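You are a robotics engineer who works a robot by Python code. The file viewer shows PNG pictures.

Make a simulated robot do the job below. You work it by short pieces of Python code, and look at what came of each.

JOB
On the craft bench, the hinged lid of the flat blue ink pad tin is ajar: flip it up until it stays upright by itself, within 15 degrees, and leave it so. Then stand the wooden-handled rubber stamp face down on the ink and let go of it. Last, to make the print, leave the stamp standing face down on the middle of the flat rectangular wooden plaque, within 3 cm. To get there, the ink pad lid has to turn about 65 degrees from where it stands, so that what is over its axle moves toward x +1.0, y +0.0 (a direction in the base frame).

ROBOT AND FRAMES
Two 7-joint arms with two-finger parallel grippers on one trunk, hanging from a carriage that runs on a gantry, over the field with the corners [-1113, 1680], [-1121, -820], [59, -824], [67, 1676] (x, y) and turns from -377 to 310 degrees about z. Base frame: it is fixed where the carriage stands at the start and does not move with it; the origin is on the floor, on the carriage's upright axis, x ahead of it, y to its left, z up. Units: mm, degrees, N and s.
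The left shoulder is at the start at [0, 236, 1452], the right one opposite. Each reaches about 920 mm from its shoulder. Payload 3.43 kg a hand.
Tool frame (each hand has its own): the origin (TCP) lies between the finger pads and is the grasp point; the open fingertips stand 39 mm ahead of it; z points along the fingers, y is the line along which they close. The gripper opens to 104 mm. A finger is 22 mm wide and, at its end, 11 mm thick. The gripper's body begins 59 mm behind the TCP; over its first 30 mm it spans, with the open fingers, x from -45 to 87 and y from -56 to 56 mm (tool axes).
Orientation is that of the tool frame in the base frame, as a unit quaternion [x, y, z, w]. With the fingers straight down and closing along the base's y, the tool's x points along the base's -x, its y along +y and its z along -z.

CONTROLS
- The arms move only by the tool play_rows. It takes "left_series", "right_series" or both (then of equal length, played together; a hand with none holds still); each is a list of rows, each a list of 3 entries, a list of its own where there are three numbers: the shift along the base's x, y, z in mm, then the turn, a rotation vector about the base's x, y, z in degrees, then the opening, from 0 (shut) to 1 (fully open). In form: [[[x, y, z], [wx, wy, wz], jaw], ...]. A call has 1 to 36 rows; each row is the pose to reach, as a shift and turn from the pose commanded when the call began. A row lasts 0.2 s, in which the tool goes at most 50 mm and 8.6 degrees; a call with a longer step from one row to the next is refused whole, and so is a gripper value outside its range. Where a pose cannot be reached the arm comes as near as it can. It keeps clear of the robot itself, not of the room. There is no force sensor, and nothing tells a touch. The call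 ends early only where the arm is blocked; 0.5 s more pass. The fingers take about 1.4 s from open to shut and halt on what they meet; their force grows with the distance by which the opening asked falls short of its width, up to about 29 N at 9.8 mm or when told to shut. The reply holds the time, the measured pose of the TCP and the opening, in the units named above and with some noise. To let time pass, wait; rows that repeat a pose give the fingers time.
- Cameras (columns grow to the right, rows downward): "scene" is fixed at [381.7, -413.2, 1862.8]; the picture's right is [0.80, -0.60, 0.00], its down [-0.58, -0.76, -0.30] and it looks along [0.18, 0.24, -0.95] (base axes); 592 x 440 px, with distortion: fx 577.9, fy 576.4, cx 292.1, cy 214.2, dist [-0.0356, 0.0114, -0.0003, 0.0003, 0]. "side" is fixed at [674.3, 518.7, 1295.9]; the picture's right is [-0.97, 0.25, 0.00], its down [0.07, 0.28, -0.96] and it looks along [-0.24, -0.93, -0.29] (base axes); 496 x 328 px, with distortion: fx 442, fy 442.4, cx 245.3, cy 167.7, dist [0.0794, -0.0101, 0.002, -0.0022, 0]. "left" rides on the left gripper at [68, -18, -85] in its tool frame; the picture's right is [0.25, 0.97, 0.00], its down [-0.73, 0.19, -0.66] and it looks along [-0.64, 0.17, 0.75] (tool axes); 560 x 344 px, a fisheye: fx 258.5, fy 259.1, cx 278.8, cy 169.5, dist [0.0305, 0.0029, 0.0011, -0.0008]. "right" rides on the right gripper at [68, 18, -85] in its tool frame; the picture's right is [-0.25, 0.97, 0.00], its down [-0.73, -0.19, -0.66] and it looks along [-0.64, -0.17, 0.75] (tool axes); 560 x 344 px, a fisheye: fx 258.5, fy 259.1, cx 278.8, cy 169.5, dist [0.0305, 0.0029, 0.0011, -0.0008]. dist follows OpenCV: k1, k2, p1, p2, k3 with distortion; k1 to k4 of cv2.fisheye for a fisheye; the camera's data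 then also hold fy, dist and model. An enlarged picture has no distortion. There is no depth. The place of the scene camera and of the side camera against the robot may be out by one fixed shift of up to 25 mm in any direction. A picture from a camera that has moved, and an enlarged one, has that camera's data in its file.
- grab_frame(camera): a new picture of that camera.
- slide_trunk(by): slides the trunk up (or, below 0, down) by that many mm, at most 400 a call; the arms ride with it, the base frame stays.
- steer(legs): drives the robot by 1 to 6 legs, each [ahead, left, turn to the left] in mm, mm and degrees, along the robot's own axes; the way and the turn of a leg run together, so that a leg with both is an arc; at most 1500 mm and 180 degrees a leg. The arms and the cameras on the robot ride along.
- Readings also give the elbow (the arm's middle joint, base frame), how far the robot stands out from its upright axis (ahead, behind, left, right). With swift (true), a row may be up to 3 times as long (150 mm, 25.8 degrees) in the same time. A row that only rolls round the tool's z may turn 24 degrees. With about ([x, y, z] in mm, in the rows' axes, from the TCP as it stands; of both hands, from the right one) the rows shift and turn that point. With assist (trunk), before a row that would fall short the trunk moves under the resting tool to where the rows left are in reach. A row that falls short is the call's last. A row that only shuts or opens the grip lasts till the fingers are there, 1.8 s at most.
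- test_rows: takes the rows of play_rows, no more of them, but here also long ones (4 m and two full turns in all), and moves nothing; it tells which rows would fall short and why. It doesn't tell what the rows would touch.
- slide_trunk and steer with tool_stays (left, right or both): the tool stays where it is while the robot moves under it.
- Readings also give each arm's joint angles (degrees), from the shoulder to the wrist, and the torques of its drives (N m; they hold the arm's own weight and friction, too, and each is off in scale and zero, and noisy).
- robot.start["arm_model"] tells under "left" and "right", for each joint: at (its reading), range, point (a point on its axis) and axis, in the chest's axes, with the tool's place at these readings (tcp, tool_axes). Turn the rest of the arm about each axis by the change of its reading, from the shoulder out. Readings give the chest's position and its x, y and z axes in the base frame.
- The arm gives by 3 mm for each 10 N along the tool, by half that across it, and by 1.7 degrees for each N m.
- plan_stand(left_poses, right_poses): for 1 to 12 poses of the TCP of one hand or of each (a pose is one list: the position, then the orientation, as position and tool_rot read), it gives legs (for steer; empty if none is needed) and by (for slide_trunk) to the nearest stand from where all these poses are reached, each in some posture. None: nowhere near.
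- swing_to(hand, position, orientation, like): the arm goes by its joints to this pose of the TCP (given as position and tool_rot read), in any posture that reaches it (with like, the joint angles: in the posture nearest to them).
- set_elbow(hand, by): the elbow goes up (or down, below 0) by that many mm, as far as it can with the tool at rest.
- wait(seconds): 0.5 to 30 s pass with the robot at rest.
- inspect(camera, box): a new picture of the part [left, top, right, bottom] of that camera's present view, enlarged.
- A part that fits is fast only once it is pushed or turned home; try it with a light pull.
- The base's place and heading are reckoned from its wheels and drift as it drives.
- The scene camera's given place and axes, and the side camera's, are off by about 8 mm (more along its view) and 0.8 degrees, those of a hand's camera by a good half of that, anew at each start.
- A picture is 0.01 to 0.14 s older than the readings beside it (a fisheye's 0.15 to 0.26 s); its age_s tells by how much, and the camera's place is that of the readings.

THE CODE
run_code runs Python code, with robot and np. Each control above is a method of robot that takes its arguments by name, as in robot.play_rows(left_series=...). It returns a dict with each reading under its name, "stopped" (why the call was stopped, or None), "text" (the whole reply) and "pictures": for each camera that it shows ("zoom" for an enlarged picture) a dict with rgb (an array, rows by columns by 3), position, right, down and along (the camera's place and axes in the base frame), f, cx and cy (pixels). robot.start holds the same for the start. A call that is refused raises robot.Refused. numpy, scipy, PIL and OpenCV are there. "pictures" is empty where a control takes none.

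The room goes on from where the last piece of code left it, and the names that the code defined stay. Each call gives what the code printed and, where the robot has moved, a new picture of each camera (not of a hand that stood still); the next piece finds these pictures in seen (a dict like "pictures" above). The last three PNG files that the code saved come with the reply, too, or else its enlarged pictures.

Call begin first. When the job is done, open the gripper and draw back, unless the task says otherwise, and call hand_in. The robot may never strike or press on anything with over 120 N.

Request:
begin()

```text
The code runs in /workdir/runs/start0.
time_s: 0.0
left_position: [543.5, -81.4, 1210.6]
left_tool_rot: [0.0, 1.0, -0.002, 0.001]
left_gripper_width: 104.0
left_joint angles: [-30.2, 62.3, -20.6, 76.5, 105.9, 163.9, 136.0]
left_joint torques: [1.43, 28.2, 10.87, 14.98, 0.08, -0.1, -0.22]
left_elbow: [240.5, 95.3, 1281.4]
right_position: [328.9, -345.2, 1125.8]
right_tool_rot: [-0.001, 1.0, 0.001, 0.0]
right_gripper_width: 104.0
right_joint angles: [18.5, -45.8, 72.3, 89.3, 113.3, 155.8, 94.7]
right_joint torques: [0.89, 6.36, 16.51, 9.92, 0.24, 0.1, -0.1]
right_elbow: [-8.4, -232.2, 1212.4]
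trunk travel left (down, up): [-625.0, 15.0]
robot x, y, heading: [-3.1, 0.8, 0.1]
stands out: [607.0, 196.0, 333.0, 412.0]
chest position: [0.7, 0.3, 1452.1]
chest axes: [[1.0, 0.0, 0.0], [0.0, 1.0, 0.0], [0.0, 0.0, 1.0]]
at 0 s; pictures: scene, right, left, side
```

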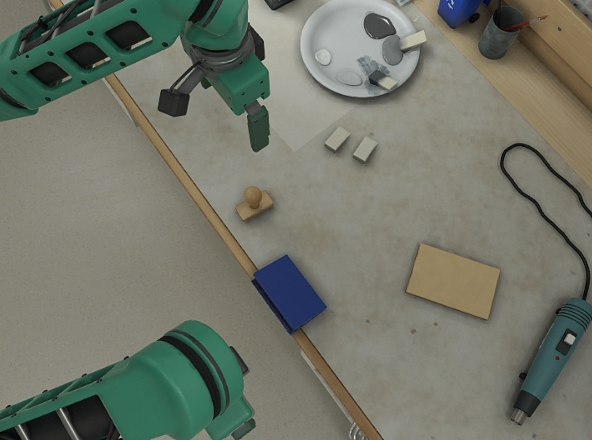

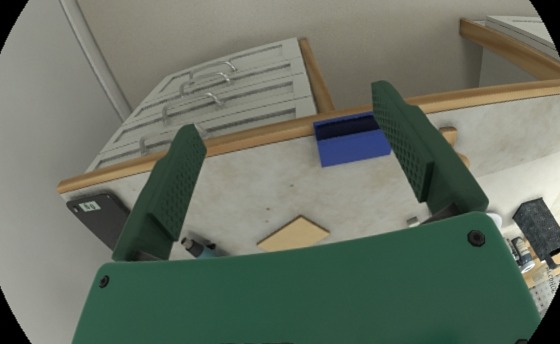

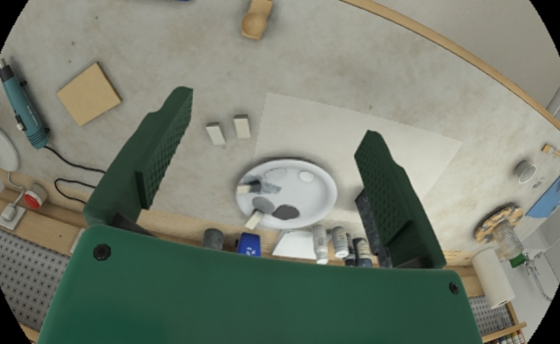

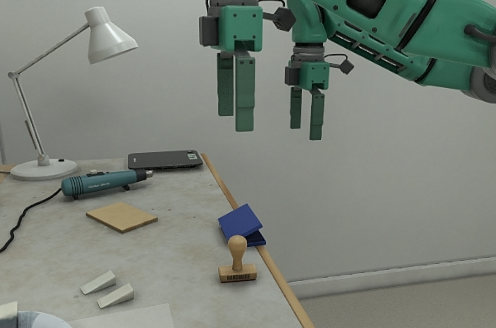

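```python
import json
print(robot.start.keys())
for k,v in robot.start['pictures'].items():
    print(k,{a:b for a,b in v.items() if a!='rgb'})
print(robot.start['arm_model'])
z1=robot.inspect(camera='scene',box=[220,170,350,345])
z2=robot.inspect(camera='side',box=[195,190,295,295])
z3=robot.inspect(camera='right',box=[290,90,480,190])
for z in (z1,z2,z3):
    print(z['text']); print({a:b for a,b in z['pictures']['zoom'].items() if a!='rgb'}, z['pictures']['zoom']['rgb'].shape)
```

```text
dict_keys(['stopped', 'text', 'time_s', 'left_position', 'left_tool_rot', 'left_gripper_width', 'left_joint angles', 'left_joint torques', 'left_elbow', 'right_position', 'right_tool_rot', 'right_gripper_width', 'right_joint angles', 'right_joint torques', 'right_elbow', 'trunk travel left (down, up)', 'robot x, y, heading', 'stands out', 'chest position', 'chest axes', 'pictures', 'arm_model'])
scene {'position': array([ 381.7, -413.2, 1862.8]), 'right': array([ 0.7967, -0.6044,  0.    ]), 'down': array([-0.5761, -0.7595, -0.3021]), 'along': array([ 0.1826,  0.2407, -0.9533]), 'f': 577.9, 'cx': 292.1, 'cy': 214.2, 'fy': 576.4, 'dist': array([-0.0356,  0.0114, -0.0003,  0.0003,  0.    ]), 'model': 'radial', 'age_s': 0.028}
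right {'position': array([ 258.6, -329.4, 1210.1]), 'right': array([0.2528, 0.9675, 0.0015]), 'down': array([ 0.7288, -0.1914,  0.6574]), 'along': array([ 0.6363, -0.1651, -0.7535]), 'f': 258.5, 'cx': 278.8, 'cy': 169.5, 'fy': 259.1, 'dist': array([ 0.0305,  0.0029,  0.0011, -0.0008]), 'model': 'fisheye', 'age_s': 0.226}
left {'position': array([ 474.1,  -99. , 1296.6]), 'right': array([-0.2539,  0.9672, -0.0015]), 'down': array([0.7282, 0.1921, 0.6579]), 'along': array([ 0.6366,  0.166 , -0.7531]), 'f': 258.5, 'cx': 278.8, 'cy': 169.5, 'fy': 259.1, 'dist': array([ 0.0305,  0.0029,  0.0011, -0.0008]), 'model': 'fisheye', 'age_s': 0.218}
side {'position': array([ 674.3,  518.7, 1295.9]), 'right': array([-0.9687,  0.2482,  0.    ]), 'down': array([ 0.073 ,  0.2848, -0.9558]), 'along': array([-0.2373, -0.9259, -0.294 ]), 'f': 442.0, 'cx': 245.3, 'cy': 167.7, 'fy': 442.4, 'dist': array([ 0.0794, -0.0101,  0.002 , -0.0022,  0.    ]), 'model': 'radial', 'age_s': 0.046}
{'left': {'at': [-30.17, 62.28, -20.64, 76.49, 105.86, 163.86, 136.03], 'range': [[-107.0, 107.0], [-66.0, 124.0], [-26.0, 95.0], [2.0, 147.0], [-164.0, 164.0], [-164.0, 164.0], [-172.0, 172.0]], 'point': [[0.0, 235.9, 102.8], [0.0, 235.9, 0.0], [123.8, 164.0, -75.2], [240.9, 95.9, -171.1], [348.1, 33.6, -147.4], [543.3, -79.9, -26.6], [543.4, -80.0, -96.6]], 'axis': [[0.0, 0.0, 1.0], [-0.5026, -0.8645, 0.0], [-0.5026, -0.8645, 0.0], [-0.5026, -0.8645, 0.0], [-0.7624, 0.4432, -0.4715], [-0.602, 0.6237, 0.4987], [-0.0011, 0.0013, 1.0]], 'slides': [False, False, False, False, False, False, False], 'tcp': [543.5, -80.2, -241.1], 'tool_axes': [[-1.0, -0.0003, -0.0011], [-0.0003, 1.0, -0.0013], [0.0011, -0.0013, -1.0]]}, 'right': {'at': [18.55, -45.85, 72.27, 89.28, 113.25, 155.79, 94.67], 'range': [[-107.0, 107.0],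 [-66.0, 124.0], [-26.0, 95.0], [2.0, 147.0], [-164.0, 164.0], [-164.0, 164.0], [-172.0, 172.0]], 'point': [[0.0, -235.9, 102.8], [0.0, -235.9, 0.0], [-110.0, -199.0, -112.6], [-9.9, -232.6, -240.7], [108.4, -272.3, -222.3], [327.2, -345.7, -111.2], [327.2, -345.6, -181.2]], 'axis': [[0.0, 0.0, -1.0], [-0.3181, -0.9481, 0.0], [-0.3181, -0.9481, 0.0], [-0.3181, -0.9481, 0.0], [0.8543, -0.2866, 0.4337], [0.8631, 0.071, -0.5], [0.0002, 0.0006, -1.0]], 'slides': [False, False, False, False, False, False, False], 'tcp': [327.3, -345.6, -325.7], 'tool_axes': [[-1.0, -0.0001, -0.0002], [-0.0001, 1.0, 0.0006], [0.0002, 0.0006, -1.0]]}}
2.52 times; it has an f, cx and cy of its own
{'position': array([ 381.7, -413.2, 1862.8]), 'right': array([ 0.7967, -0.6044,  0.    ]), 'down': array([-0.5761, -0.7595, -0.3021]), 'along': array([ 0.1826,  0.2407, -0.9533]), 'f': 1458.9, 'cx': 313.9, 'cy': 111.9, 'age_s': 0.028} (444, 592, 3)
3.12 times; it has an f, cx and cy of its own
{'position': array([ 674.3,  518.7, 1295.9]), 'right': array([-0.9687,  0.2482,  0.    ]), 'down': array([ 0.073 ,  0.2848, -0.9558]), 'along': array([-0.2373, -0.9259, -0.294 ]), 'f': 1379.5, 'cx': 248.7, 'cy': -69.5, 'age_s': 0.046} (324, 496, 3)
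2.28 times; it has an f, cx and cy of its own
{'position': array([ 258.6, -329.4, 1210.1]), 'right': array([0.2528, 0.9675, 0.0015]), 'down': array([ 0.7288, -0.1914,  0.6574]), 'along': array([ 0.6363, -0.1651, -0.7535]), 'f': 589.1, 'cx': -25.8, 'cy': 366.5, 'age_s': 0.226} (560, 560, 3)
at 0 s; pictures: 002_zoom.png, 003_zoom.png, 004_zoom.png
```

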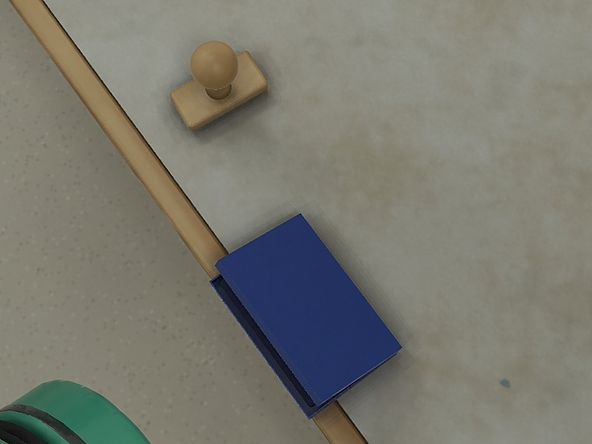

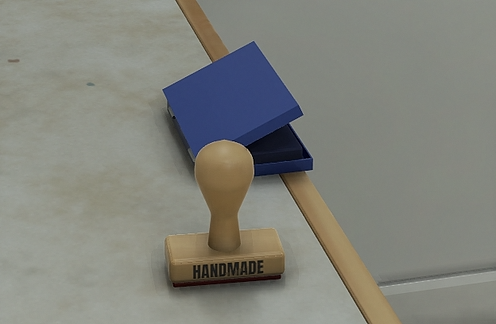

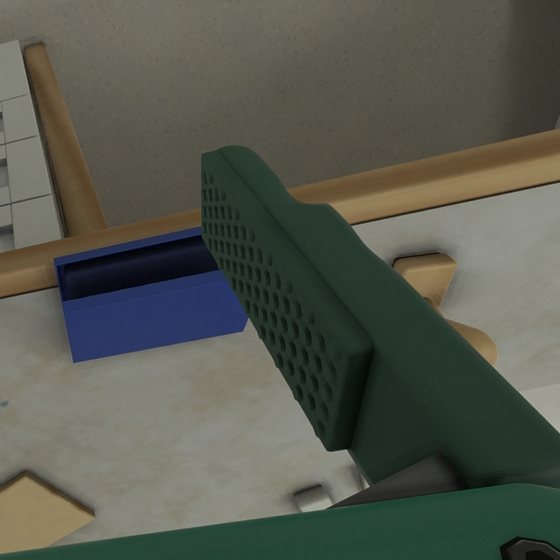

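```python
import cv2
from PIL import Image
from scipy.spatial.transform import Rotation as Rot
np.set_printoptions(precision=2,suppress=True,linewidth=160)
def camK(c): return np.array([[c['f'],0,c['cx']],[0,c.get('fy',c['f']),c['cy']],[0,0,1.]])
def camR(c): return np.array([c['right'],c['down'],c['along']]).T
def ray(c,uv):
    p=np.array(uv,float).reshape(1,1,2)
    m=c.get('model')
    if m=='fisheye': n=cv2.fisheye.undistortPoints(p,camK(c),np.array(c['dist'],float))[0,0]
    elif m=='radial': n=cv2.undistortPoints(p,camK(c),np.array(c['dist'],float))[0,0]
    else: n=np.array([(uv[0]-c['cx'])/c['f'],(uv[1]-c['cy'])/c.get('fy',c['f'])])
    d=camR(c)@np.array([n[0],n[1],1.]); return np.array(c['position'],float),d/np.linalg.norm(d)
def proj(c,P):
    P=np.atleast_2d(np.array(P,float)); q=(P-c['position'])@camR(c)
    m=c.get('model')
    if m=='fisheye': return cv2.fisheye.projectPoints(q.reshape(-1,1,3),np.zeros(3),np.zeros(3),camK(c),np.array(c['dist'],float))[0].reshape(-1,2)
    if m=='radial': return cv2.projectPoints(q,np.zeros(3),np.zeros(3),camK(c),np.array(c['dist'],float))[0].reshape(-1,2)
    return np.stack([q[:,0]/q[:,2]*c['f']+c['cx'],q[:,1]/q[:,2]*c.get('fy',c['f'])+c['cy']],1)
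def tri(*obs):
    A=np.zeros((3,3));b=np.zeros(3);rs=[]
    for c,uv in obs:
        o,d=ray(c,uv);M=np.eye(3)-np.outer(d,d);A+=M;b+=M@o;rs.append((o,M))
    P=np.linalg.solve(A,b); return P,np.array([np.linalg.norm(M@(P-o)) for o,M in rs])
def onz(c,uv,z):
    o,d=ray(c,uv); return o+d*(z-o[2])/d[2]
def zoom(cam,box,name=None):
    z=robot.inspect(camera=cam,box=box)['pictures']['zoom']; return z
Z1,Z2,Z3=[z['pictures']['zoom'] for z in (z1,z2,z3)]
print('lid front -y', tri((Z1,(316,404)),(Z2,(253,42)),(Z3,(63,313))))
print('lid front -y', tri((Z1,(316,404)),(Z2,(253,42))))
print('lid front +y', tri((Z1,(215,262)),(Z2,(299,106))))
print('lid back -y', tri((Z1,(402,348)),(Z2,(163,90)),(Z3,(74,362))))
print('lid back -y', tri((Z1,(402,348)),(Z2,(163,90))))
print('lid back +y', tri((Z1,(301,213)),(Z3,(243,330))))
print('base front +y', tri((Z1,(210,280)),(Z2,(313,158))))
print('base front -y', tri((Z1,(309,418)),(Z3,(54,258))))
print('knob',tri((Z1,(214,64)),(Z2,(224,167))))
S=robot.start['pictures']
for a,b,c in [((421,242),(121,202),(122,101)),((500,268),(86,214),(80,127)),((488,319),(121,201),(57,93)),((406,291),(158,218),(97,63))]:
    print(tri((S['scene'],a),(S['left'],c)))
```

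```text
lid front -y (array([ 449.97, -332.01,  947.57]), array([6.78, 3.72, 4.51]))
lid front -y (array([ 447.95, -334.82,  943.97]), array([4.41, 4.41]))
lid front +y (array([ 449.11, -224.24,  944.86]), array([2.9, 2.9]))
lid back -y (array([ 514.8 , -332.81,  917.76]), array([5.04, 1.72, 4.37]))
lid back -y (array([ 513.59, -336.7 ,  914.59]), array([1.85, 1.85]))
lid back +y (array([ 512.1 , -226.56,  925.41]), array([0.55, 0.55]))
base front +y (array([ 440.82, -224.26,  908.78]), array([1.77, 1.77]))
base front -y (array([ 437.08, -332.35,  918.03]), array([3.4, 3.4]))
knob (array([ 522.77, -120.78,  963.55]), array([1.02, 1.02]))
(array([ 720.29, -342.15,  891.88]), array([4.87, 4.87]))
(array([ 798.28, -459.08,  895.29]), array([6.15, 6.15]))
(array([ 724.7 , -511.94,  889.34]), array([6.35, 6.35]))
(array([ 646.03, -392.02,  891.82]), array([7.27, 7.27]))
at 0 s; pictures: none, as the robot has not moved
```

```python
state={'r':robot.start}
cmd={h:(np.array(robot.start[h+'_position'],float),Rot.from_quat(robot.start[h+'_tool_rot'])) for h in ('left','right')}
jaw={'left':1.0,'right':1.0}
RD=Rot.from_quat([0,1,0,0])
def show(r):
    for h in ('left','right'):
        print(h,r[h+'_position'],r[h+'_tool_rot'],r[h+'_gripper_width'],r[h+'_joint angles'])
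    print('stopped',r['stopped'],'t',r['time_s'],'chest',r['chest position'])
def rows_to(h,wps,step=40,astep=7,j=None):
    p0,R0=cmd[h]; p,R=p0,R0; rows=[]
    j=jaw[h] if j is None else j
    for P,Q in wps:
        P=np.array(P,float); Q=R if Q is None else Q
        dv=(Q*R.inv()).as_rotvec()
        n=int(max(1,np.ceil(np.linalg.norm(P-p)/step),np.ceil(np.degrees(np.linalg.norm(dv))/astep)))
        for i in range(1,n+1):
            t=i/n
            rows.append([(p+(P-p)*t-p0).tolist(),np.degrees((Rot.from_rotvec(dv*t)*R*R0.inv()).as_rotvec()).tolist(),float(j)])
        p,R=P,Q
    return rows,(p,R)
def go(h,wps,step=40,astep=7,j=None,**kw):
    rows,end=rows_to(h,wps,step,astep,j)
    assert len(rows)<=36,len(rows)
    r=robot.play_rows(**{h+'_series':rows},**kw)
    if j is not None: jaw[h]=j
    state['r']=r
    pm=np.array(r[h+'_position']);Rm=Rot.from_quat(r[h+'_tool_rot'])
    e=pm-end[0]; ea=np.degrees((Rm*end[1].inv()).as_rotvec())
    print(h,'at',pm,'err',e,'aerr',ea,'w',r[h+'_gripper_width'],'stopped',r['stopped'])
    if r['stopped'] or np.linalg.norm(e)>6:
        print(r['text']); cmd[h]=(pm,Rm)
    else: cmd[h]=end
    return r
def test(h,wps,step=40,astep=7):
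    rows,end=rows_to(h,wps,step,astep)
    print(robot.test_rows(**{h+'_series':rows})['text'])
def save(c,name,scale=1):
    im=Image.fromarray(np.asarray(c['rgb']).astype(np.uint8))
    if scale!=1: im=im.resize((int(im.width*scale),int(im.height*scale)),Image.BICUBIC)
    im.save(name)
test('left',[((450,150,1210),RD)])
test('right',[((335,-240,1050),RD)])
r=go('left',[((450,150,1210),RD)])
r=go('right',[((335,-240,1050),RD)])
print(r['text'])
```

```text
left hand would fall short: row 1, 2, 3, 4, 5, 6, 7 (row 1: joint 3, 6 at its end (1 is at the shoulder); short by 32.0 mm and 0.0 degrees; another posture of the arm reaches the last pose; with assist the robot looks for a place from which the rows are in reach)
every row is in reach
left at [ 542.1  -76.6 1209.4] err [  92.1 -226.6   -0.6] aerr [-0.23 -0.11  0.  ] w 104.0 stopped None
time_s: 0.8
left_position: [542.1, -76.6, 1209.4]
left_tool_rot: [0.0, 1.0, -0.002, 0.001]
left_gripper_width: 104.0
left_joint angles: [-29.9, 61.9, -21.0, 77.5, 104.8, 165.0, 134.7]
left_joint torques: [1.45, 28.61, 10.48, 14.87, 0.03, -0.16, -0.15]
left_elbow: [240.0, 96.5, 1276.9]
left hand out of reach, approached as far as the arm can: row 1 (row 1: joint 3, 6 at its end (1 is at the shoulder); short by 32.0 mm and 0.0 degrees)
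right_position: [328.8, -345.2, 1125.8]
right_tool_rot: [-0.001, 1.0, 0.001, 0.0]
right_gripper_width: 104.0
right_joint angles: [18.5, -45.8, 72.3, 89.3, 113.3, 155.8, 94.7]
right_joint torques: [0.62, 6.57, 16.08, 9.91, 0.33, 0.12, -0.11]
right_elbow: [-8.4, -232.2, 1212.4]
left joints allow a turn about the tool's z of: [300.0, -30.0]
trunk travel left (down, up): [-625.0, 15.0]
robot x, y, heading: [-3.1, 0.8, 0.1]
stands out: [606.0, 196.0, 333.0, 412.0]
chest position: [0.7, 0.3, 1452.1]
chest axes: [[1.0, 0.0, 0.0], [0.0, 1.0, 0.0], [0.0, 0.0, 1.0]]
right at [ 332.9 -241.5 1050.5] err [-2.1 -1.5  0.5] aerr [0.   0.   0.11] w 104.0 stopped None
time_s: 2.1
left_position: [542.1, -76.8, 1209.5]
left_tool_rot: [0.0, 1.0, -0.002, 0.001]
left_gripper_width: 104.0
left_joint angles: [-29.9, 62.0, -21.2, 77.6, 104.8, 165.0, 134.7]
left_joint torques: [1.58, 27.72, 10.95, 15.18, 0.05, -0.25, -0.25]
left_elbow: [240.0, 96.5, 1276.9]
right_position: [332.9, -241.5, 1050.5]
right_tool_rot: [-0.001, 1.0, 0.0, 0.0]
right_gripper_width: 104.0
right_joint angles: [1.0, -41.1, 53.2, 96.7, 126.1, 139.8, 125.2]
right_joint torques: [1.0, 5.28, 14.63, 10.74, 0.36, 0.08, -0.14]
right_elbow: [-33.6, -233.6, 1182.1]
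right joints allow a turn about the tool's z of: [50.0, -310.0]
trunk travel left (down, up): [-625.0, 15.0]
robot x, y, heading: [-3.1, 0.8, 0.1]
stands out: [606.0, 181.0, 333.0, 308.0]
chest position: [0.7, 0.2, 1452.1]
chest axes: [[1.0, 0.0, 0.0], [0.0, 1.0, -0.0001], [0.0, 0.0001, 1.0]]
at 2 s; pictures: scene, right, left, side
```

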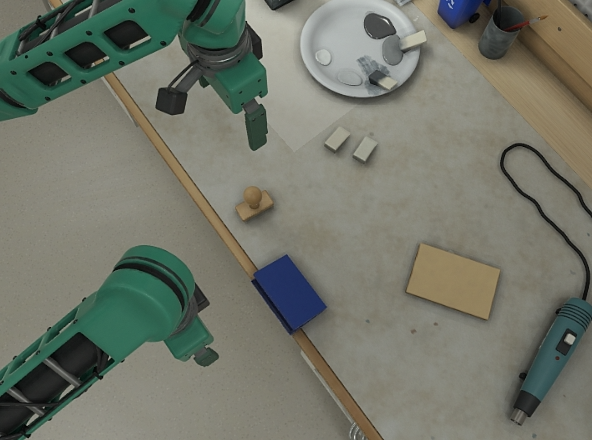

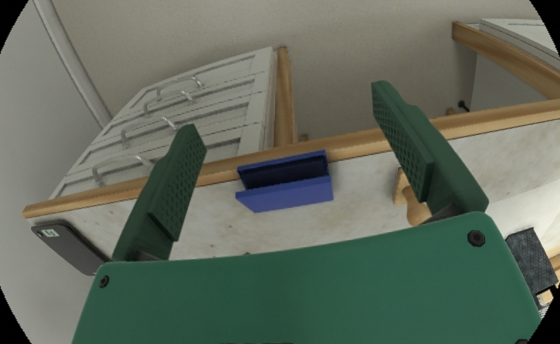

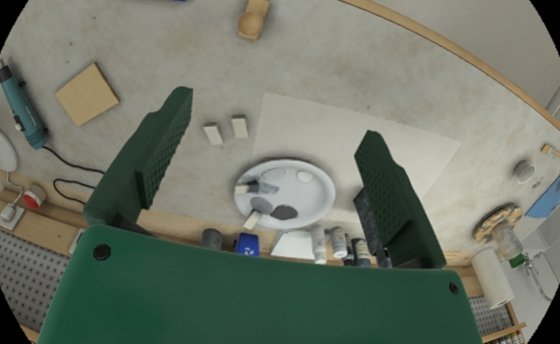

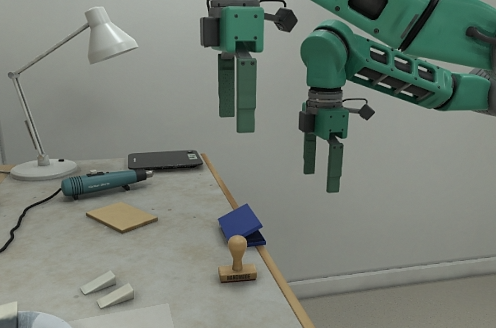

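```python
A1=zoom('right',[225,125,345,235])
print({a:b for a,b in A1.items() if a!='rgb'})
A2=zoom('side',[205,195,280,255])
A3=zoom('scene',[240,245,340,345])
for P in [(540,100,1210),(500,200,1210),(480,300,1200),(542,-76,1150)]:
    print(P); test('left',[(P,RD)])
```

```text
{'position': array([ 263.1, -225.4, 1135. ]), 'right': array([ 0.25,  0.97, -0.  ]), 'down': array([ 0.73, -0.19,  0.66]), 'along': array([ 0.64, -0.17, -0.75]), 'f': 1162.9, 'cx': 249.7, 'cy': 229.6, 'age_s': 0.208}
(540, 100, 1210)
left hand would fall short: row 1, 2, 3, 4, 5 (row 1: joint 3, 6 at its end (1 is at the shoulder); short by 33.0 mm and 0.0 degrees; another posture of the arm reaches the last pose; with assist the robot looks for a place from which the rows are in reach)
(500, 200, 1210)
left hand would fall short: row 1, 2, 3, 4, 5, 6, 7 (row 1: joint 3, 6 at its end (1 is at the shoulder); short by 38.0 mm and 0.0 degrees; another posture of the arm reaches the last pose; with assist the robot looks for a place from which the rows are in reach)
(480, 300, 1200)
left hand would fall short: row 1, 2, 3, 4, 5, 6, 7, 8, 9, 10 (row 1: joint 3, 6 at its end (1 is at the shoulder); short by 36.0 mm and 0.0 degrees; another posture of the arm reaches the last pose; with assist the robot looks for a place from which the rows are in reach)
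(542, -76, 1150)
every row is in reach
at 2 s; pictures: scene, side, 010_zoom.png, 011_zoom.png, 012_zoom.png
```

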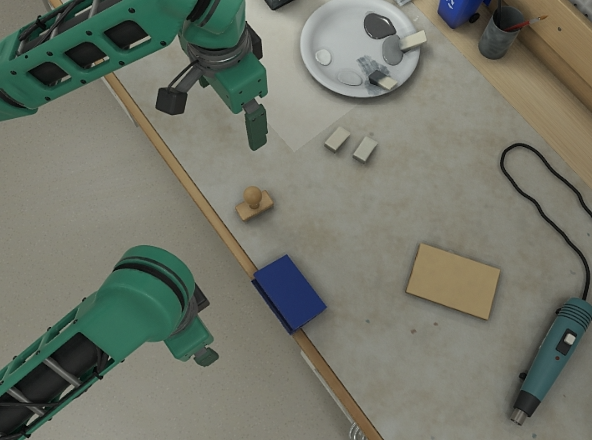

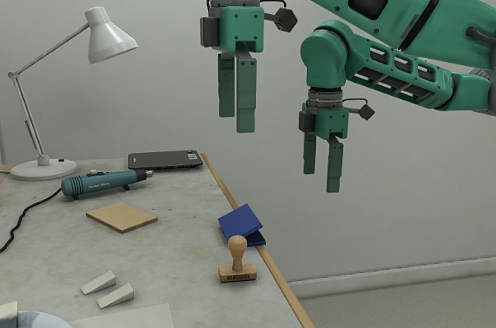

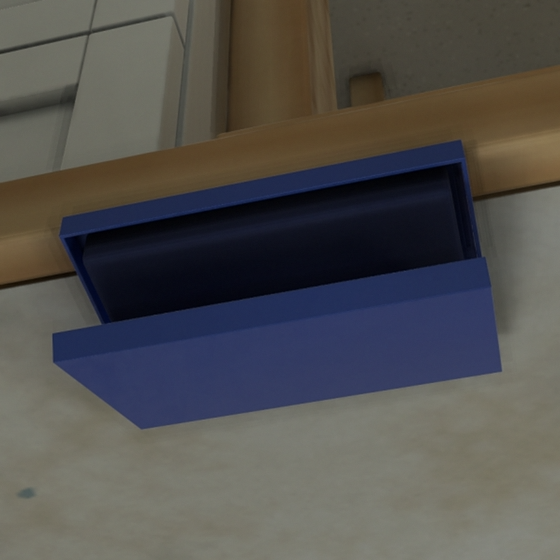

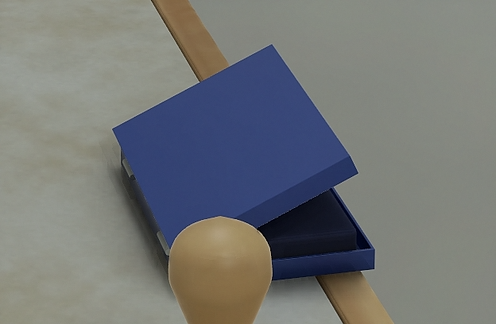

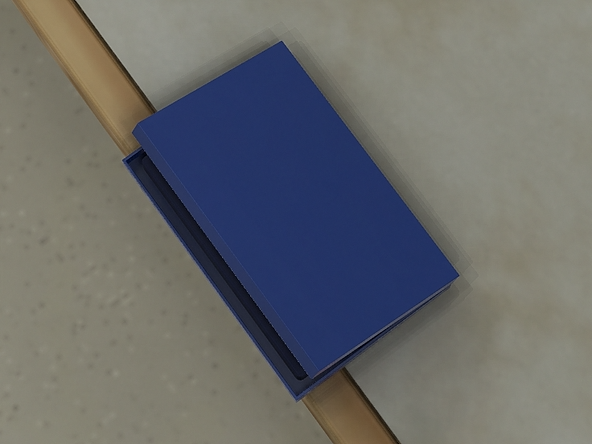

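```python
def swing(h,P,R,like=None):
    kw={} if like is None else {'like':list(map(float,like))}
    r=robot.swing_to(hand=h,position=list(map(float,P)),orientation=R.as_quat().tolist(),**kw)
    state['r']=r; cmd[h]=(np.array(P,float),R); show(r); return r
try:
    r=swing('left',(400,280,1200),RD); print(r['text'])
except robot.Refused as e: print('refused',e)
test('right',[((470,-260,1060),RD)])
```

```text
left [426.3, 259.7, 1162.9] [0.041, 0.992, 0.044, 0.11] 104.0 [1.1, 19.8, -27.4, 139.0, 100.0, 164.9, 96.1]
right [333.2, -241.9, 1050.8] [-0.001, 1.0, 0.001, 0.0] 104.0 [1.2, -35.0, 42.0, 101.7, 126.5, 139.4, 125.3]
stopped None t 6.5 chest [0.5, -0.1, 1468.9]
time_s: 6.5
left_position: [426.3, 259.7, 1162.9]
left_tool_rot: [0.041, 0.992, 0.044, 0.11]
left_gripper_width: 104.0
left_joint angles: [1.1, 19.8, -27.4, 139.0, 100.0, 164.9, 96.1]
left_joint torques: [1.05, 14.02, 6.37, 13.29, -0.14, -0.24, -0.17]
left_elbow: [70.0, 240.0, 1150.6]
right_position: [333.2, -241.9, 1050.8]
right_tool_rot: [-0.001, 1.0, 0.001, 0.0]
right_gripper_width: 104.0
right_joint angles: [1.2, -35.0, 42.0, 101.7, 126.5, 139.4, 125.3]
right_joint torques: [0.16, 6.26, 14.0, 10.6, 0.19, 0.2, -0.18]
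right_elbow: [-36.1, -238.2, 1181.6]
trunk travel left (down, up): [-625.0, 15.0]
robot x, y, heading: [-3.1, 0.8, 0.1]
stands out: [456.0, 166.0, 327.0, 309.0]
chest position: [0.5, -0.1, 1468.9]
chest axes: [[1.0, 0.0, 0.0002], [0.0, 1.0, -0.0001], [-0.0002, 0.0001, 1.0]]
every row is in reach
at 7 s; pictures: scene, left, side
```

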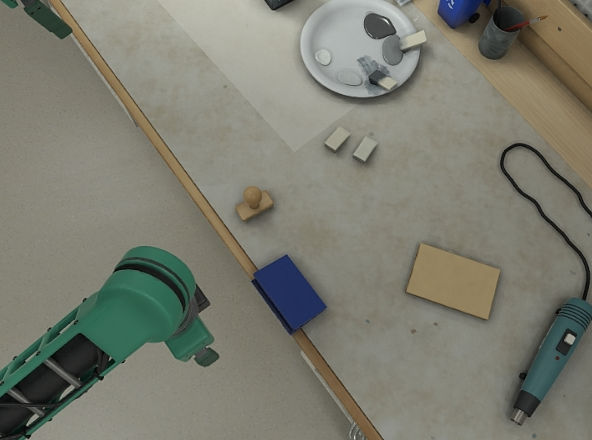

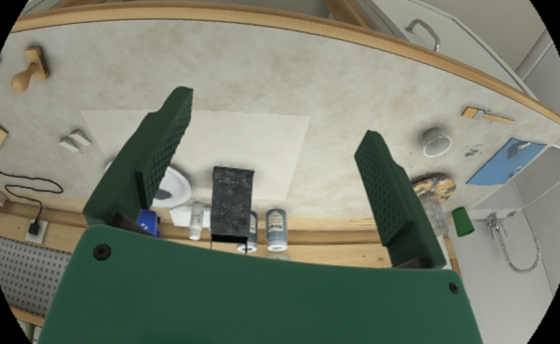

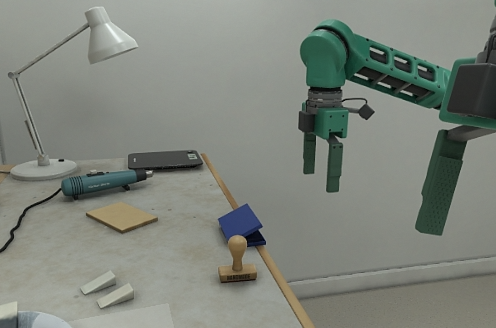

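```python
r=state['r']; cmd['left']=(np.array(r['left_position']),Rot.from_quat(r['left_tool_rot']))
def zoom_at(cam,pts,margin=15):
    c=robot.grab_frame(camera=cam)['pictures'][cam]
    uv=proj(c,pts); lo=uv.min(0)-margin; hi=uv.max(0)+margin
    H,W=c['rgb'].shape[:2]
    box=[int(max(0,lo[0])),int(max(0,lo[1])),int(min(W,hi[0])),int(min(H,hi[1]))]
    z=zoom(cam,box); z['tcp']=state['r']; return z
TIN=np.array([[440,-224,905],[440,-334,905],[515,-224,920],[515,-334,920],[449,-224,947],[449,-334,947]])
r=go('right',[((480,-245,1060),RD)])
robot.wait(seconds=0.5)
B1=zoom_at('right',TIN)
Rz=lambda a: Rot.from_euler('z',a,degrees=True)
Ry=lambda a: Rot.from_euler('y',a,degrees=True)
Rx=lambda a: Rot.from_euler('x',a,degrees=True)
test('right',[((480,-245,1060),Rz(90)*RD)])
test('right',[((480,-245,1060),Rz(-45)*RD)])
```

```text
right at [ 478.5 -245.8 1060. ] err [-1.5 -0.8  0. ] aerr [ 0.    0.11 -0.11] w 104.0 stopped None
every row is in reach
every row is in reach
at 8 s; pictures: scene, right, side, 024_zoom.png
```

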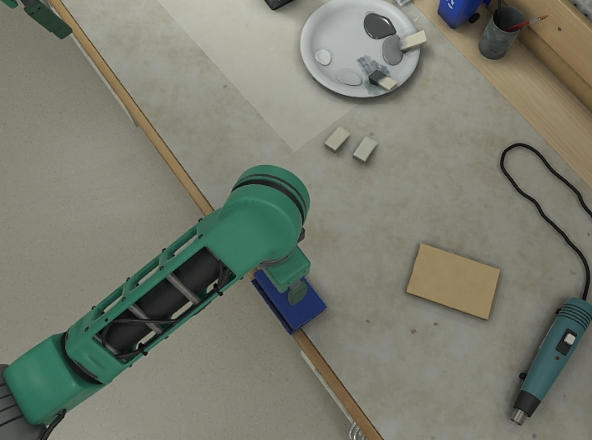

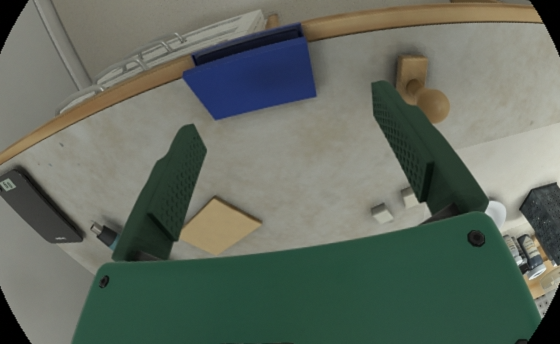

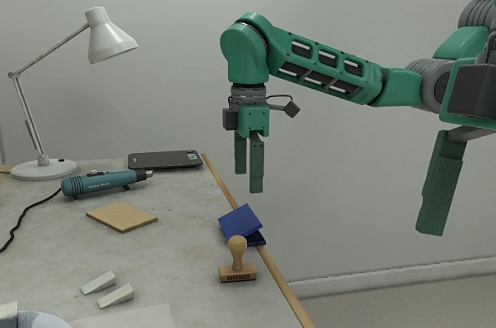

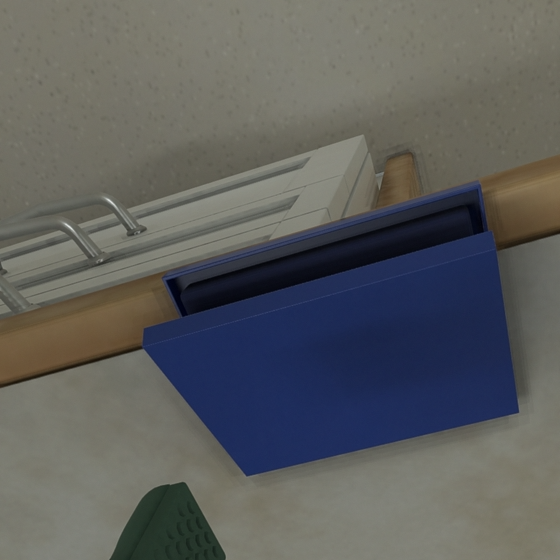

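```python
B2=zoom('right',[375,40,470,135])
B3=zoom('right',[170,180,270,270])
r=go('right',[((490,-245,1060),Rz(90)*RD)],astep=12) if False else go('right',[((490,-245,1060),Rz(90)*RD)])
robot.wait(seconds=0.5)
C1=zoom_at('right',TIN)
```

```text
right at [ 489.  -245.7 1061.3] err [-1.  -0.7  1.3] aerr [0.08 0.24 0.  ] w 104.0 stopped None
at 12 s; pictures: scene, right, side, 028_zoom.png, 029_zoom.png, 033_zoom.png
```

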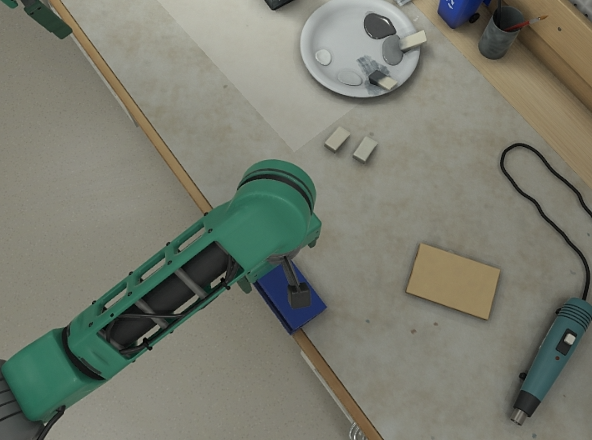

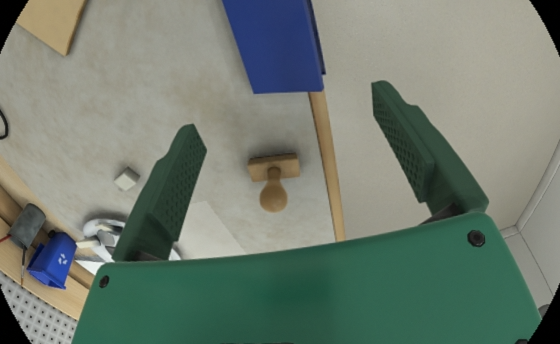

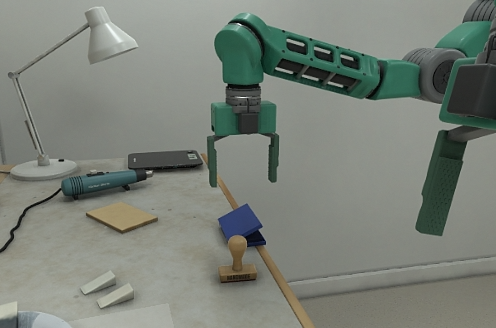

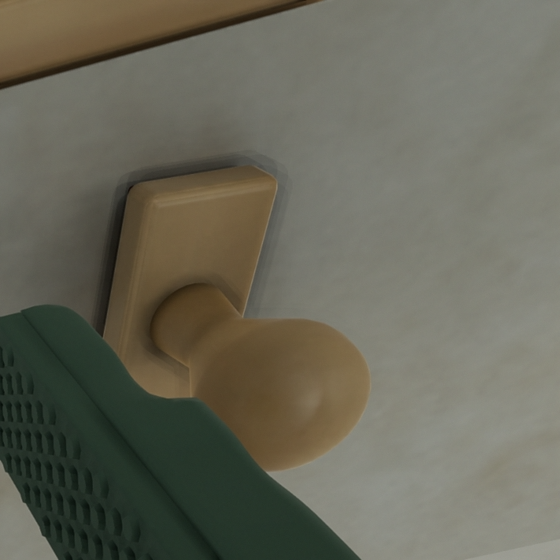

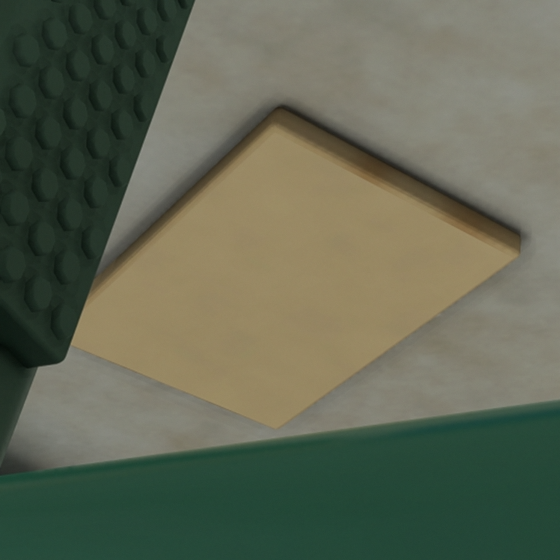

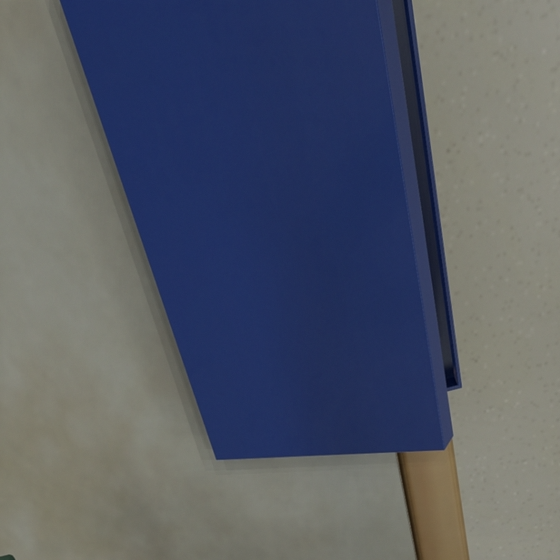

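```python
C2=zoom('right',[235,140,315,220])
r=go('right',[((520,-400,1060),Rz(90)*RD)])
robot.wait(seconds=0.5)
D1=zoom_at('right',TIN)
D0=robot.grab_frame(camera='right')['pictures']['right']
D2=zoom('right',[10,0,160,150])
```

```text
right at [ 518.3 -402.5 1062.1] err [-1.7 -2.5  2.1] aerr [-0.08 -0.08 -0.08] w 104.0 stopped None
at 14 s; pictures: scene, right, side, 035_zoom.png, 039_zoom.png, 041_zoom.png
```

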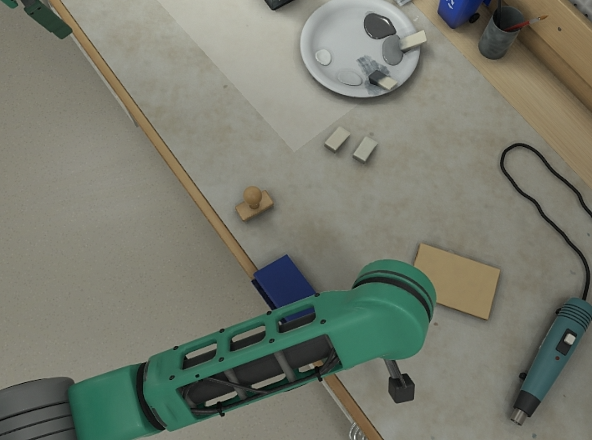

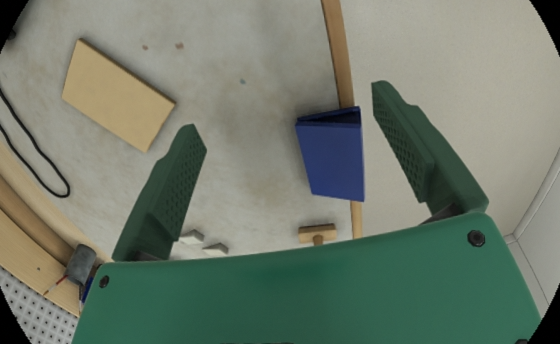

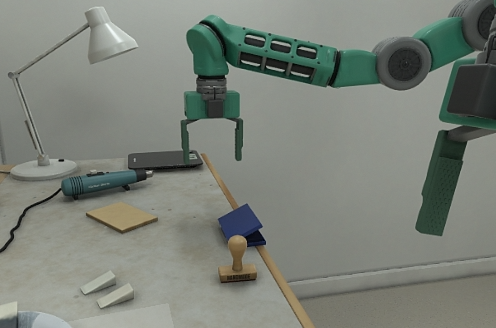

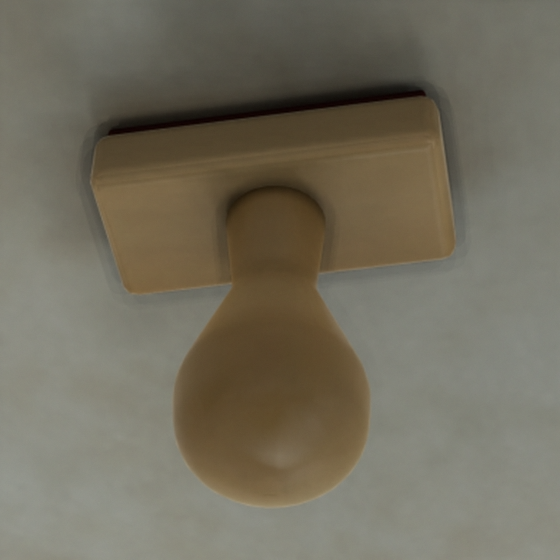

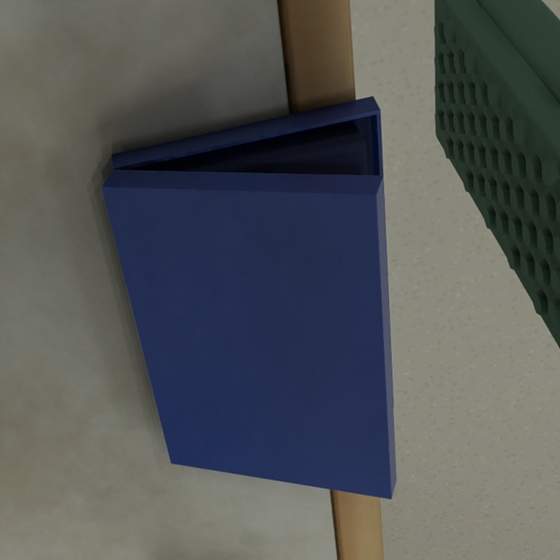

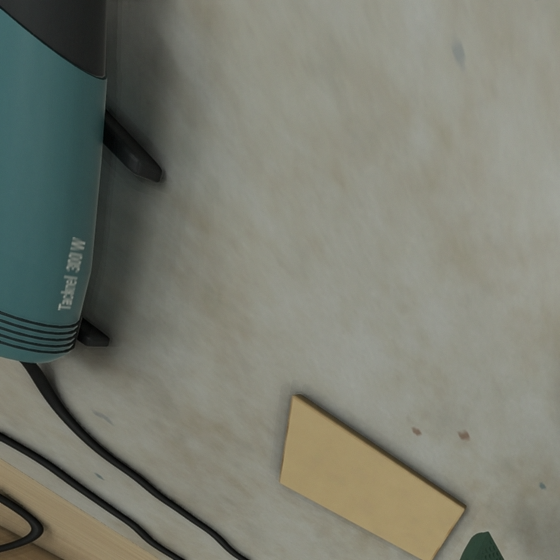

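```python
from scipy.optimize import least_squares
obs=[]
def add(c,kind,d):
    for k,uv in d.items(): obs.append((c,kind,k,np.array(uv,float)))
add(A1,'right',dict(LFm=(53,362),LFp=(491,287),LBm=(141,429),LBp=(502,371),RFm=(52,334),RFp=(486,257),BFm=(59,236),BFp=(464,160),GFm=(62,217),GFp=(461,140)))
add(B1,'right',dict(LFm=(143,347),LFp=(497,250),LBm=(247,476),LBp=(519,412),RFm=(144,328),RFp=(493,231),BFm=(163,277),BFp=(481,183)))
add(C1,'right',dict(LBp=(216,460),LFp=(445,450),RFp=(453,437),BFp=(461,388)))
add(D1,'right',dict(LBm=(103,187),LFm=(376,194),RFm=(382,176),LBp=(171,463),LFp=(391,499),RFp=(396,485),BFm=(381,112),GFm=(374,96)))
add(Z3,'right',dict(LBm=(74,362),GFm=(54,258)))
add(A2,'side',dict(LFm=(272,44),LBm=(112,129),LFp=(349,156),RFp=(358,173),BFp=(375,249),GFp=(375,269)))
add(A3,'scene',dict(LBp=(282,41),LBm=(460,276),RFp=(132,133),RFm=(310,378),BFp=(122,160),BFm=(298,401)))
add(S['scene'],'scene',dict(P1=(421,242),P2=(500,268),P3=(488,319),P4=(406,291)))
add(B3,'right',dict(P1=(521,252),P2=(276,430),P4=(277,122)))
add(D2,'right',dict(P3=(293,396),P2=(280,483),P4=(465,510)))
add(D0,'right',dict(P1=(146,151)))
add(S['side'],'side',dict(P1=(122,231),P4=(158,218),P2=(86,213.5),P3=(121,201.5)))
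add(Z1,'scene',dict(K=(214,64))); add(Z2,'side',dict(K=(224,168))); add(C2,'right',dict(K=(272,411)))
def corr(c,d):
    R=camR(c); c2=dict(c); c2['position']=np.array(c['position'])+R@d[:3]
    R2=R@Rot.from_rotvec(np.radians(d[3:])).as_matrix(); c2['right'],c2['down'],c2['along']=R2.T; return c2
def bundle(obs):
    names=sorted({o[2] for o in obs}); kinds=['right','scene','side']
    x0=np.concatenate([np.zeros(18)]+[tri(*[(o[0],o[3]) for o in obs if o[2]==n])[0] for n in names])
    def res(x):
        out=[]
        for c,kind,k,uv in obs:
            i=kinds.index(kind); j=names.index(k); P=x[18+3*j:21+3*j]
            dist=np.linalg.norm(P-c['position'])
            sig=np.hypot(1.0,0.6*c['f']/dist if kind=='right' else 0)
            out+=list((proj(corr(c,x[6*i:6*i+6]),P)[0]-uv)/sig)
        out+=list(x[0:3]/3)+list(x[3:6]/0.35)
        for i in (1,2): out+=list(x[6*i:6*i+3]/15)+list(x[6*i+3:6*i+6]/0.6)
        return np.array(out)
    s=least_squares(res,x0,loss='soft_l1')
    return {k:s.x[6*i:6*i+6] for i,k in enumerate(kinds)},{n:s.x[18+3*j:21+3*j] for j,n in enumerate(names)},s
CAL,PT,s=bundle(obs)
print(CAL)
for k,v in PT.items(): print(k,v)
print(np.abs(s.fun).max(),np.sqrt((s.fun**2).mean()))
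d=(PT['LFm']+PT['LFp']-PT['LBm']-PT['LBp'])/2; print('lid',d,np.linalg.norm(d),np.degrees(np.arctan2(d[2],-d[0])))
```

```text
{'right': array([ 0.83, -1.4 , -8.87, -0.12, -0.65, -0.38]), 'scene': array([ 1.34, -3.12, 12.13,  0.22,  0.16, -0.28]), 'side': array([ -8.01,  11.99, -13.25,   0.45,   0.32,   0.41])}
BFm [ 446.84 -330.85  904.12]
BFp [ 447.6  -220.    903.06]
GFm [ 446.66 -330.56  896.68]
GFp [ 447.49 -219.79  895.22]
K [ 530.16 -116.41  956.88]
LBm [ 521.34 -331.25  912.28]
LBp [ 522.38 -220.64  911.02]
LFm [ 456.38 -330.32  941.76]
LFp [ 457.54 -219.69  940.81]
P1 [ 718.2  -339.5   904.74]
P2 [ 793.52 -455.21  908.72]
P3 [ 719.6  -504.34  908.47]
P4 [ 642.97 -387.8   906.18]
RFm [ 453.24 -330.07  935.15]
RFp [ 454.3  -219.81  933.79]
4.264081829063178 0.9433426976458488
lid [-64.9    0.94  29.64] 71.35522145081886 24.54233329739237
at 14 s; pictures: none, as the robot has not moved
```

```python
rr=robot.wait(seconds=0.5); state['r']=rr
F1=zoom('right',[160,105,230,175])
F2=zoom('right',[350,65,420,135])
F3=zoom('side',[170,105,260,170])
def tool(r,h='right'): return np.array(r[h+'_position']),Rot.from_quat(r[h+'_tool_rot'])
p,R=tool(rr); print(p,R.as_quat())
for nm,c,kind in (('F1',F1,'right'),('F2',F2,'right'),('F3',F3,'side')):
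    for t in [(11,-52,39),(-11,-52,39),(11,52,39),(-11,52,39),(11,-63,39),(11,63,39)]:
        P=p+R.apply(t); print(nm,t,proj(c,P)[0],proj(corr(c,CAL[kind]),P)[0])
```

```text
[ 518.3 -402.1 1062.1] [-0.71  0.71 -0.    0.  ]
F1 (11, -52, 39) [214.09 158.67] [269.94 189.02]
F1 (-11, -52, 39) [341.58 377.38] [385.8  392.62]
F1 (11, 52, 39) [1589.97 -181.07] [1560.18 -118.52]
F1 (-11, 52, 39) [1593.39   99.81] [1567.03  140.44]
F1 (11, -63, 39) [ 88.11 189.78] [151.83 217.18]
F1 (11, 63, 39) [1758.42 -222.66] [1718.17 -156.18]
F2 (11, -52, 39) [-1056.57   457.46] [-1007.44   484.16]
F2 (-11, -52, 39) [-944.43  649.83] [-905.53  663.24]
F2 (11, 52, 39) [153.65 158.62] [127.45 213.64]
F2 (-11, 52, 39) [156.67 405.69] [133.48 441.43]
F2 (11, -63, 39) [-1167.38   484.82] [-1111.34   508.92]
F2 (11, 63, 39) [301.83 122.04] [266.42 180.52]
F3 (11, -52, 39) [100.6  284.61] [109.73 277.36]
F3 (-11, -52, 39) [106.86 298.69] [116.45 290.65]
F3 (11, 52, 39) [332.41 268.81] [337.99 260.83]
F3 (-11, 52, 39) [343.36 282.21] [349.26 273.44]
F3 (11, -63, 39) [ 75.4  286.33] [ 84.9  279.16]
F3 (11, 63, 39) [356.25 267.19] [361.46 259.13]
at 14 s; pictures: scene, side, 044_zoom.png, 045_zoom.png, 046_zoom.png
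```

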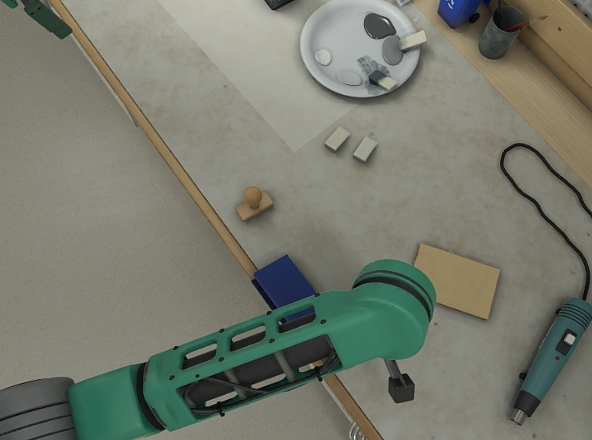

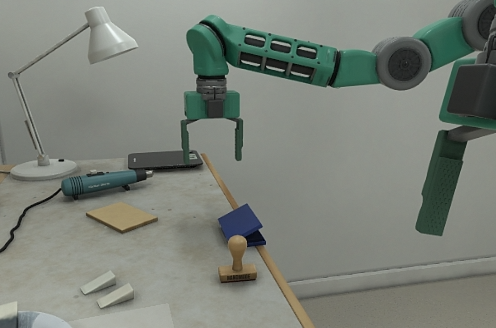

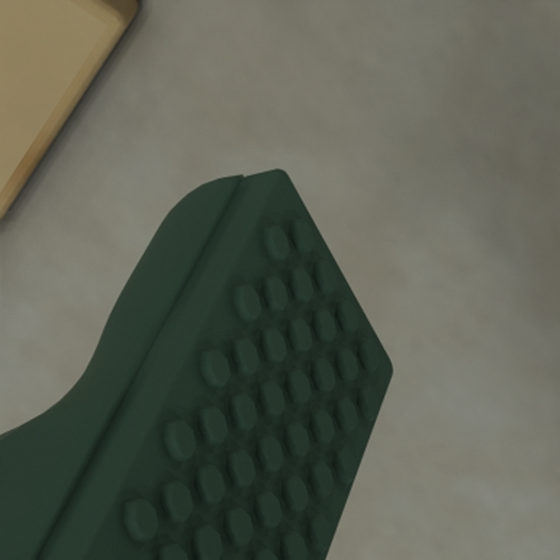

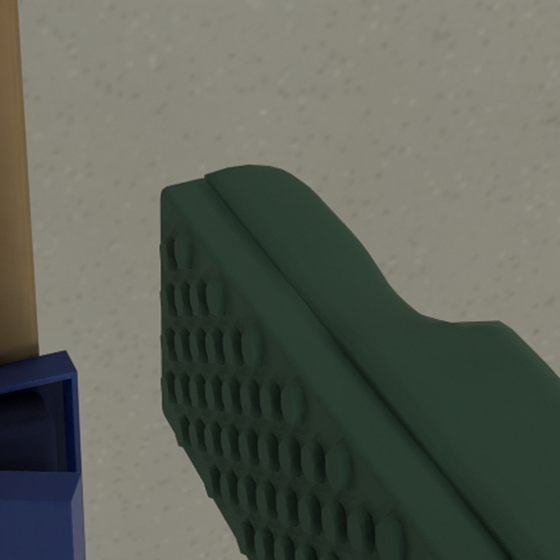

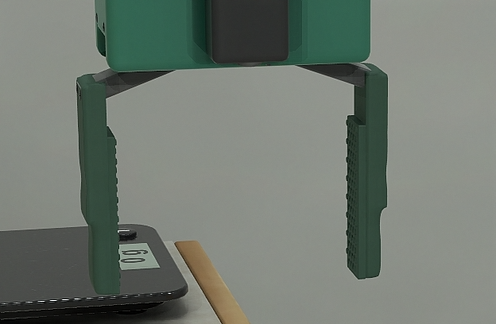

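```python
known=[]
def addk(c,kind,r,d,sig=0.8):
    p,R=tool(r)
    for t,uv in d: known.append((c,kind,p+R.apply(t),np.array(uv,float),sig))
addk(F1,'right',rr,[((11,-52,39),(285,166)),((-11,-52,39),(395,371))])
addk(F2,'right',rr,[((11,52,39),(160,187)),((-11,52,39),(162,415))])
addk(F3,'side',rr,[((-11,-52,39),(120,294)),((-11,52,39),(357,280)),((11,52,39),(347,266))])
def bundle(obs,known):
    names=sorted({o[2] for o in obs}); kinds=['right','scene','side']
    x0=np.concatenate([np.zeros(18)]+[tri(*[(o[0],o[3]) for o in obs if o[2]==n])[0] for n in names])
    def res(x):
        out=[]
        for c,kind,k,uv in obs:
            i=kinds.index(kind); j=names.index(k); P=x[18+3*j:21+3*j]
            dist=np.linalg.norm(P-c['position'])
            sig=np.hypot(1.0,0.6*c['f']/dist if kind=='right' else 0)
            out+=list((proj(corr(c,x[6*i:6*i+6]),P)[0]-uv)/sig)
        for c,kind,P,uv,sg in known:
            i=kinds.index(kind); dist=np.linalg.norm(P-c['position'])
            out+=list((proj(corr(c,x[6*i:6*i+6]),P)[0]-uv)/(sg*c['f']/dist))
        out+=list(x[0:3]/4)+list(x[3:6]/0.45)
        for i in (1,2): out+=list(x[6*i:6*i+3]/15)+list(x[6*i+3:6*i+6]/0.6)
        return np.array(out)
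    s=least_squares(res,x0,loss='soft_l1')
    return {k:s.x[6*i:6*i+6] for i,k in enumerate(kinds)},{n:s.x[18+3*j:21+3*j] for j,n in enumerate(names)},s
CAL,PT,s=bundle(obs,known)
print(CAL)
for k,v in PT.items(): print(k,v)
print(np.abs(s.fun).max(),np.sqrt((s.fun**2).mean()))
for i,o in enumerate(obs):
    if np.abs(s.fun[2*i:2*i+2]).max()>1.8: print(o[1],o[2],o[3],s.fun[2*i:2*i+2])
print(s.fun[2*len(obs):])
for a in (20,30,45,60):
    R=Ry(-(90-a))*RD
    print(a,R.apply([0,0,1]),R.apply([1,0,0]))
    test('right',[((400,-275,1060),RD),((340,-275,1020),R),((400,-275,945),R),((470,-275,1000),R)],step=150,astep=25)
```

```text
{'right': array([-1.2 ,  1.09, -9.44,  0.01, -0.3 , -0.26]), 'scene': array([ 3.56, -3.64, 13.19,  0.22,  0.05, -0.37]), 'side': array([ -7.87,  12.75, -11.11,   0.65,   0.21,  -0.14])}
BFm [ 447.51 -330.89  906.93]
BFp [ 448.   -220.55  906.21]
GFm [ 447.04 -330.36  899.3 ]
GFp [ 447.73 -220.27  898.44]
K [ 530.32 -116.72  959.19]
LBm [ 521.81 -331.17  914.78]
LBp [ 522.53 -221.02  913.96]
LFm [ 457.36 -330.56  944.77]
LFp [ 458.08 -220.46  943.62]
P1 [ 718.12 -339.05  906.52]
P2 [ 793.14 -453.93  910.03]
P3 [ 720.23 -503.06  909.35]
P4 [ 643.03 -387.21  908.17]
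RFm [ 453.92 -330.12  938.17]
RFp [ 454.82 -220.44  936.74]
4.6390163627018355 0.991078801536119
right LFm [ 53. 362.] [0.26 2.7 ]
right LBm [141. 429.] [-0.21  2.07]
right RFm [ 52. 334.] [0.75 2.55]
right BFm [ 59. 236.] [-0.26  2.26]
right GFm [ 62. 217.] [0.5  1.92]
right LFp [445. 450.] [-0.31  1.86]
right LBm [103. 187.] [-0.41 -1.98]
right LBp [171. 463.] [-0.24 -2.52]
right LFp [391. 499.] [-0.64 -2.51]
right RFp [396. 485.] [-0.5  -4.64]
right BFm [381. 112.] [-0.56 -2.77]
[-0.09 -0.07  0.34 -0.02 -2.53  0.36 -2.41  0.47  0.24 -0.02 -1.73 -0.56 -2.42  0.16 -0.3   0.27 -2.36  0.02 -0.67 -0.58  0.24 -0.24  0.88  0.37  0.08 -0.62
 -0.52  0.85 -0.74  1.09  0.34 -0.23]
20 [ 0.94  0.   -0.34] [-0.34  0.   -0.94]
right hand would fall short: row 6, 7, 8, 9 (row 6: joint 5 at its end (1 is at the shoulder); short by 10.0 mm and 11.0 degrees; another posture of the arm reaches the last pose; with assist the robot looks for a place from which the rows are in reach)
30 [ 0.87  0.   -0.5 ] [-0.5   0.   -0.87]
right hand would fall short: row 6, 7, 8, 9 (row 6: joint 5 at its end (1 is at the shoulder); short by 4.0 mm and 3.0 degrees; another posture of the arm reaches the last pose; with assist the robot looks for a place from which the rows are in reach)
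45 [ 0.71  0.   -0.71] [-0.71  0.   -0.71]
right hand would fall short: row 6, 7, 8 (row 6: joint 5 at its end (1 is at the shoulder); short by 16.0 mm and 10.0 degrees; another posture of the arm reaches the last pose; with assist the robot looks for a place from which the rows are in reach)
60 [ 0.5   0.   -0.87] [-0.87  0.   -0.5 ]
every row is in reach
at 14 s; pictures: scene, side
```

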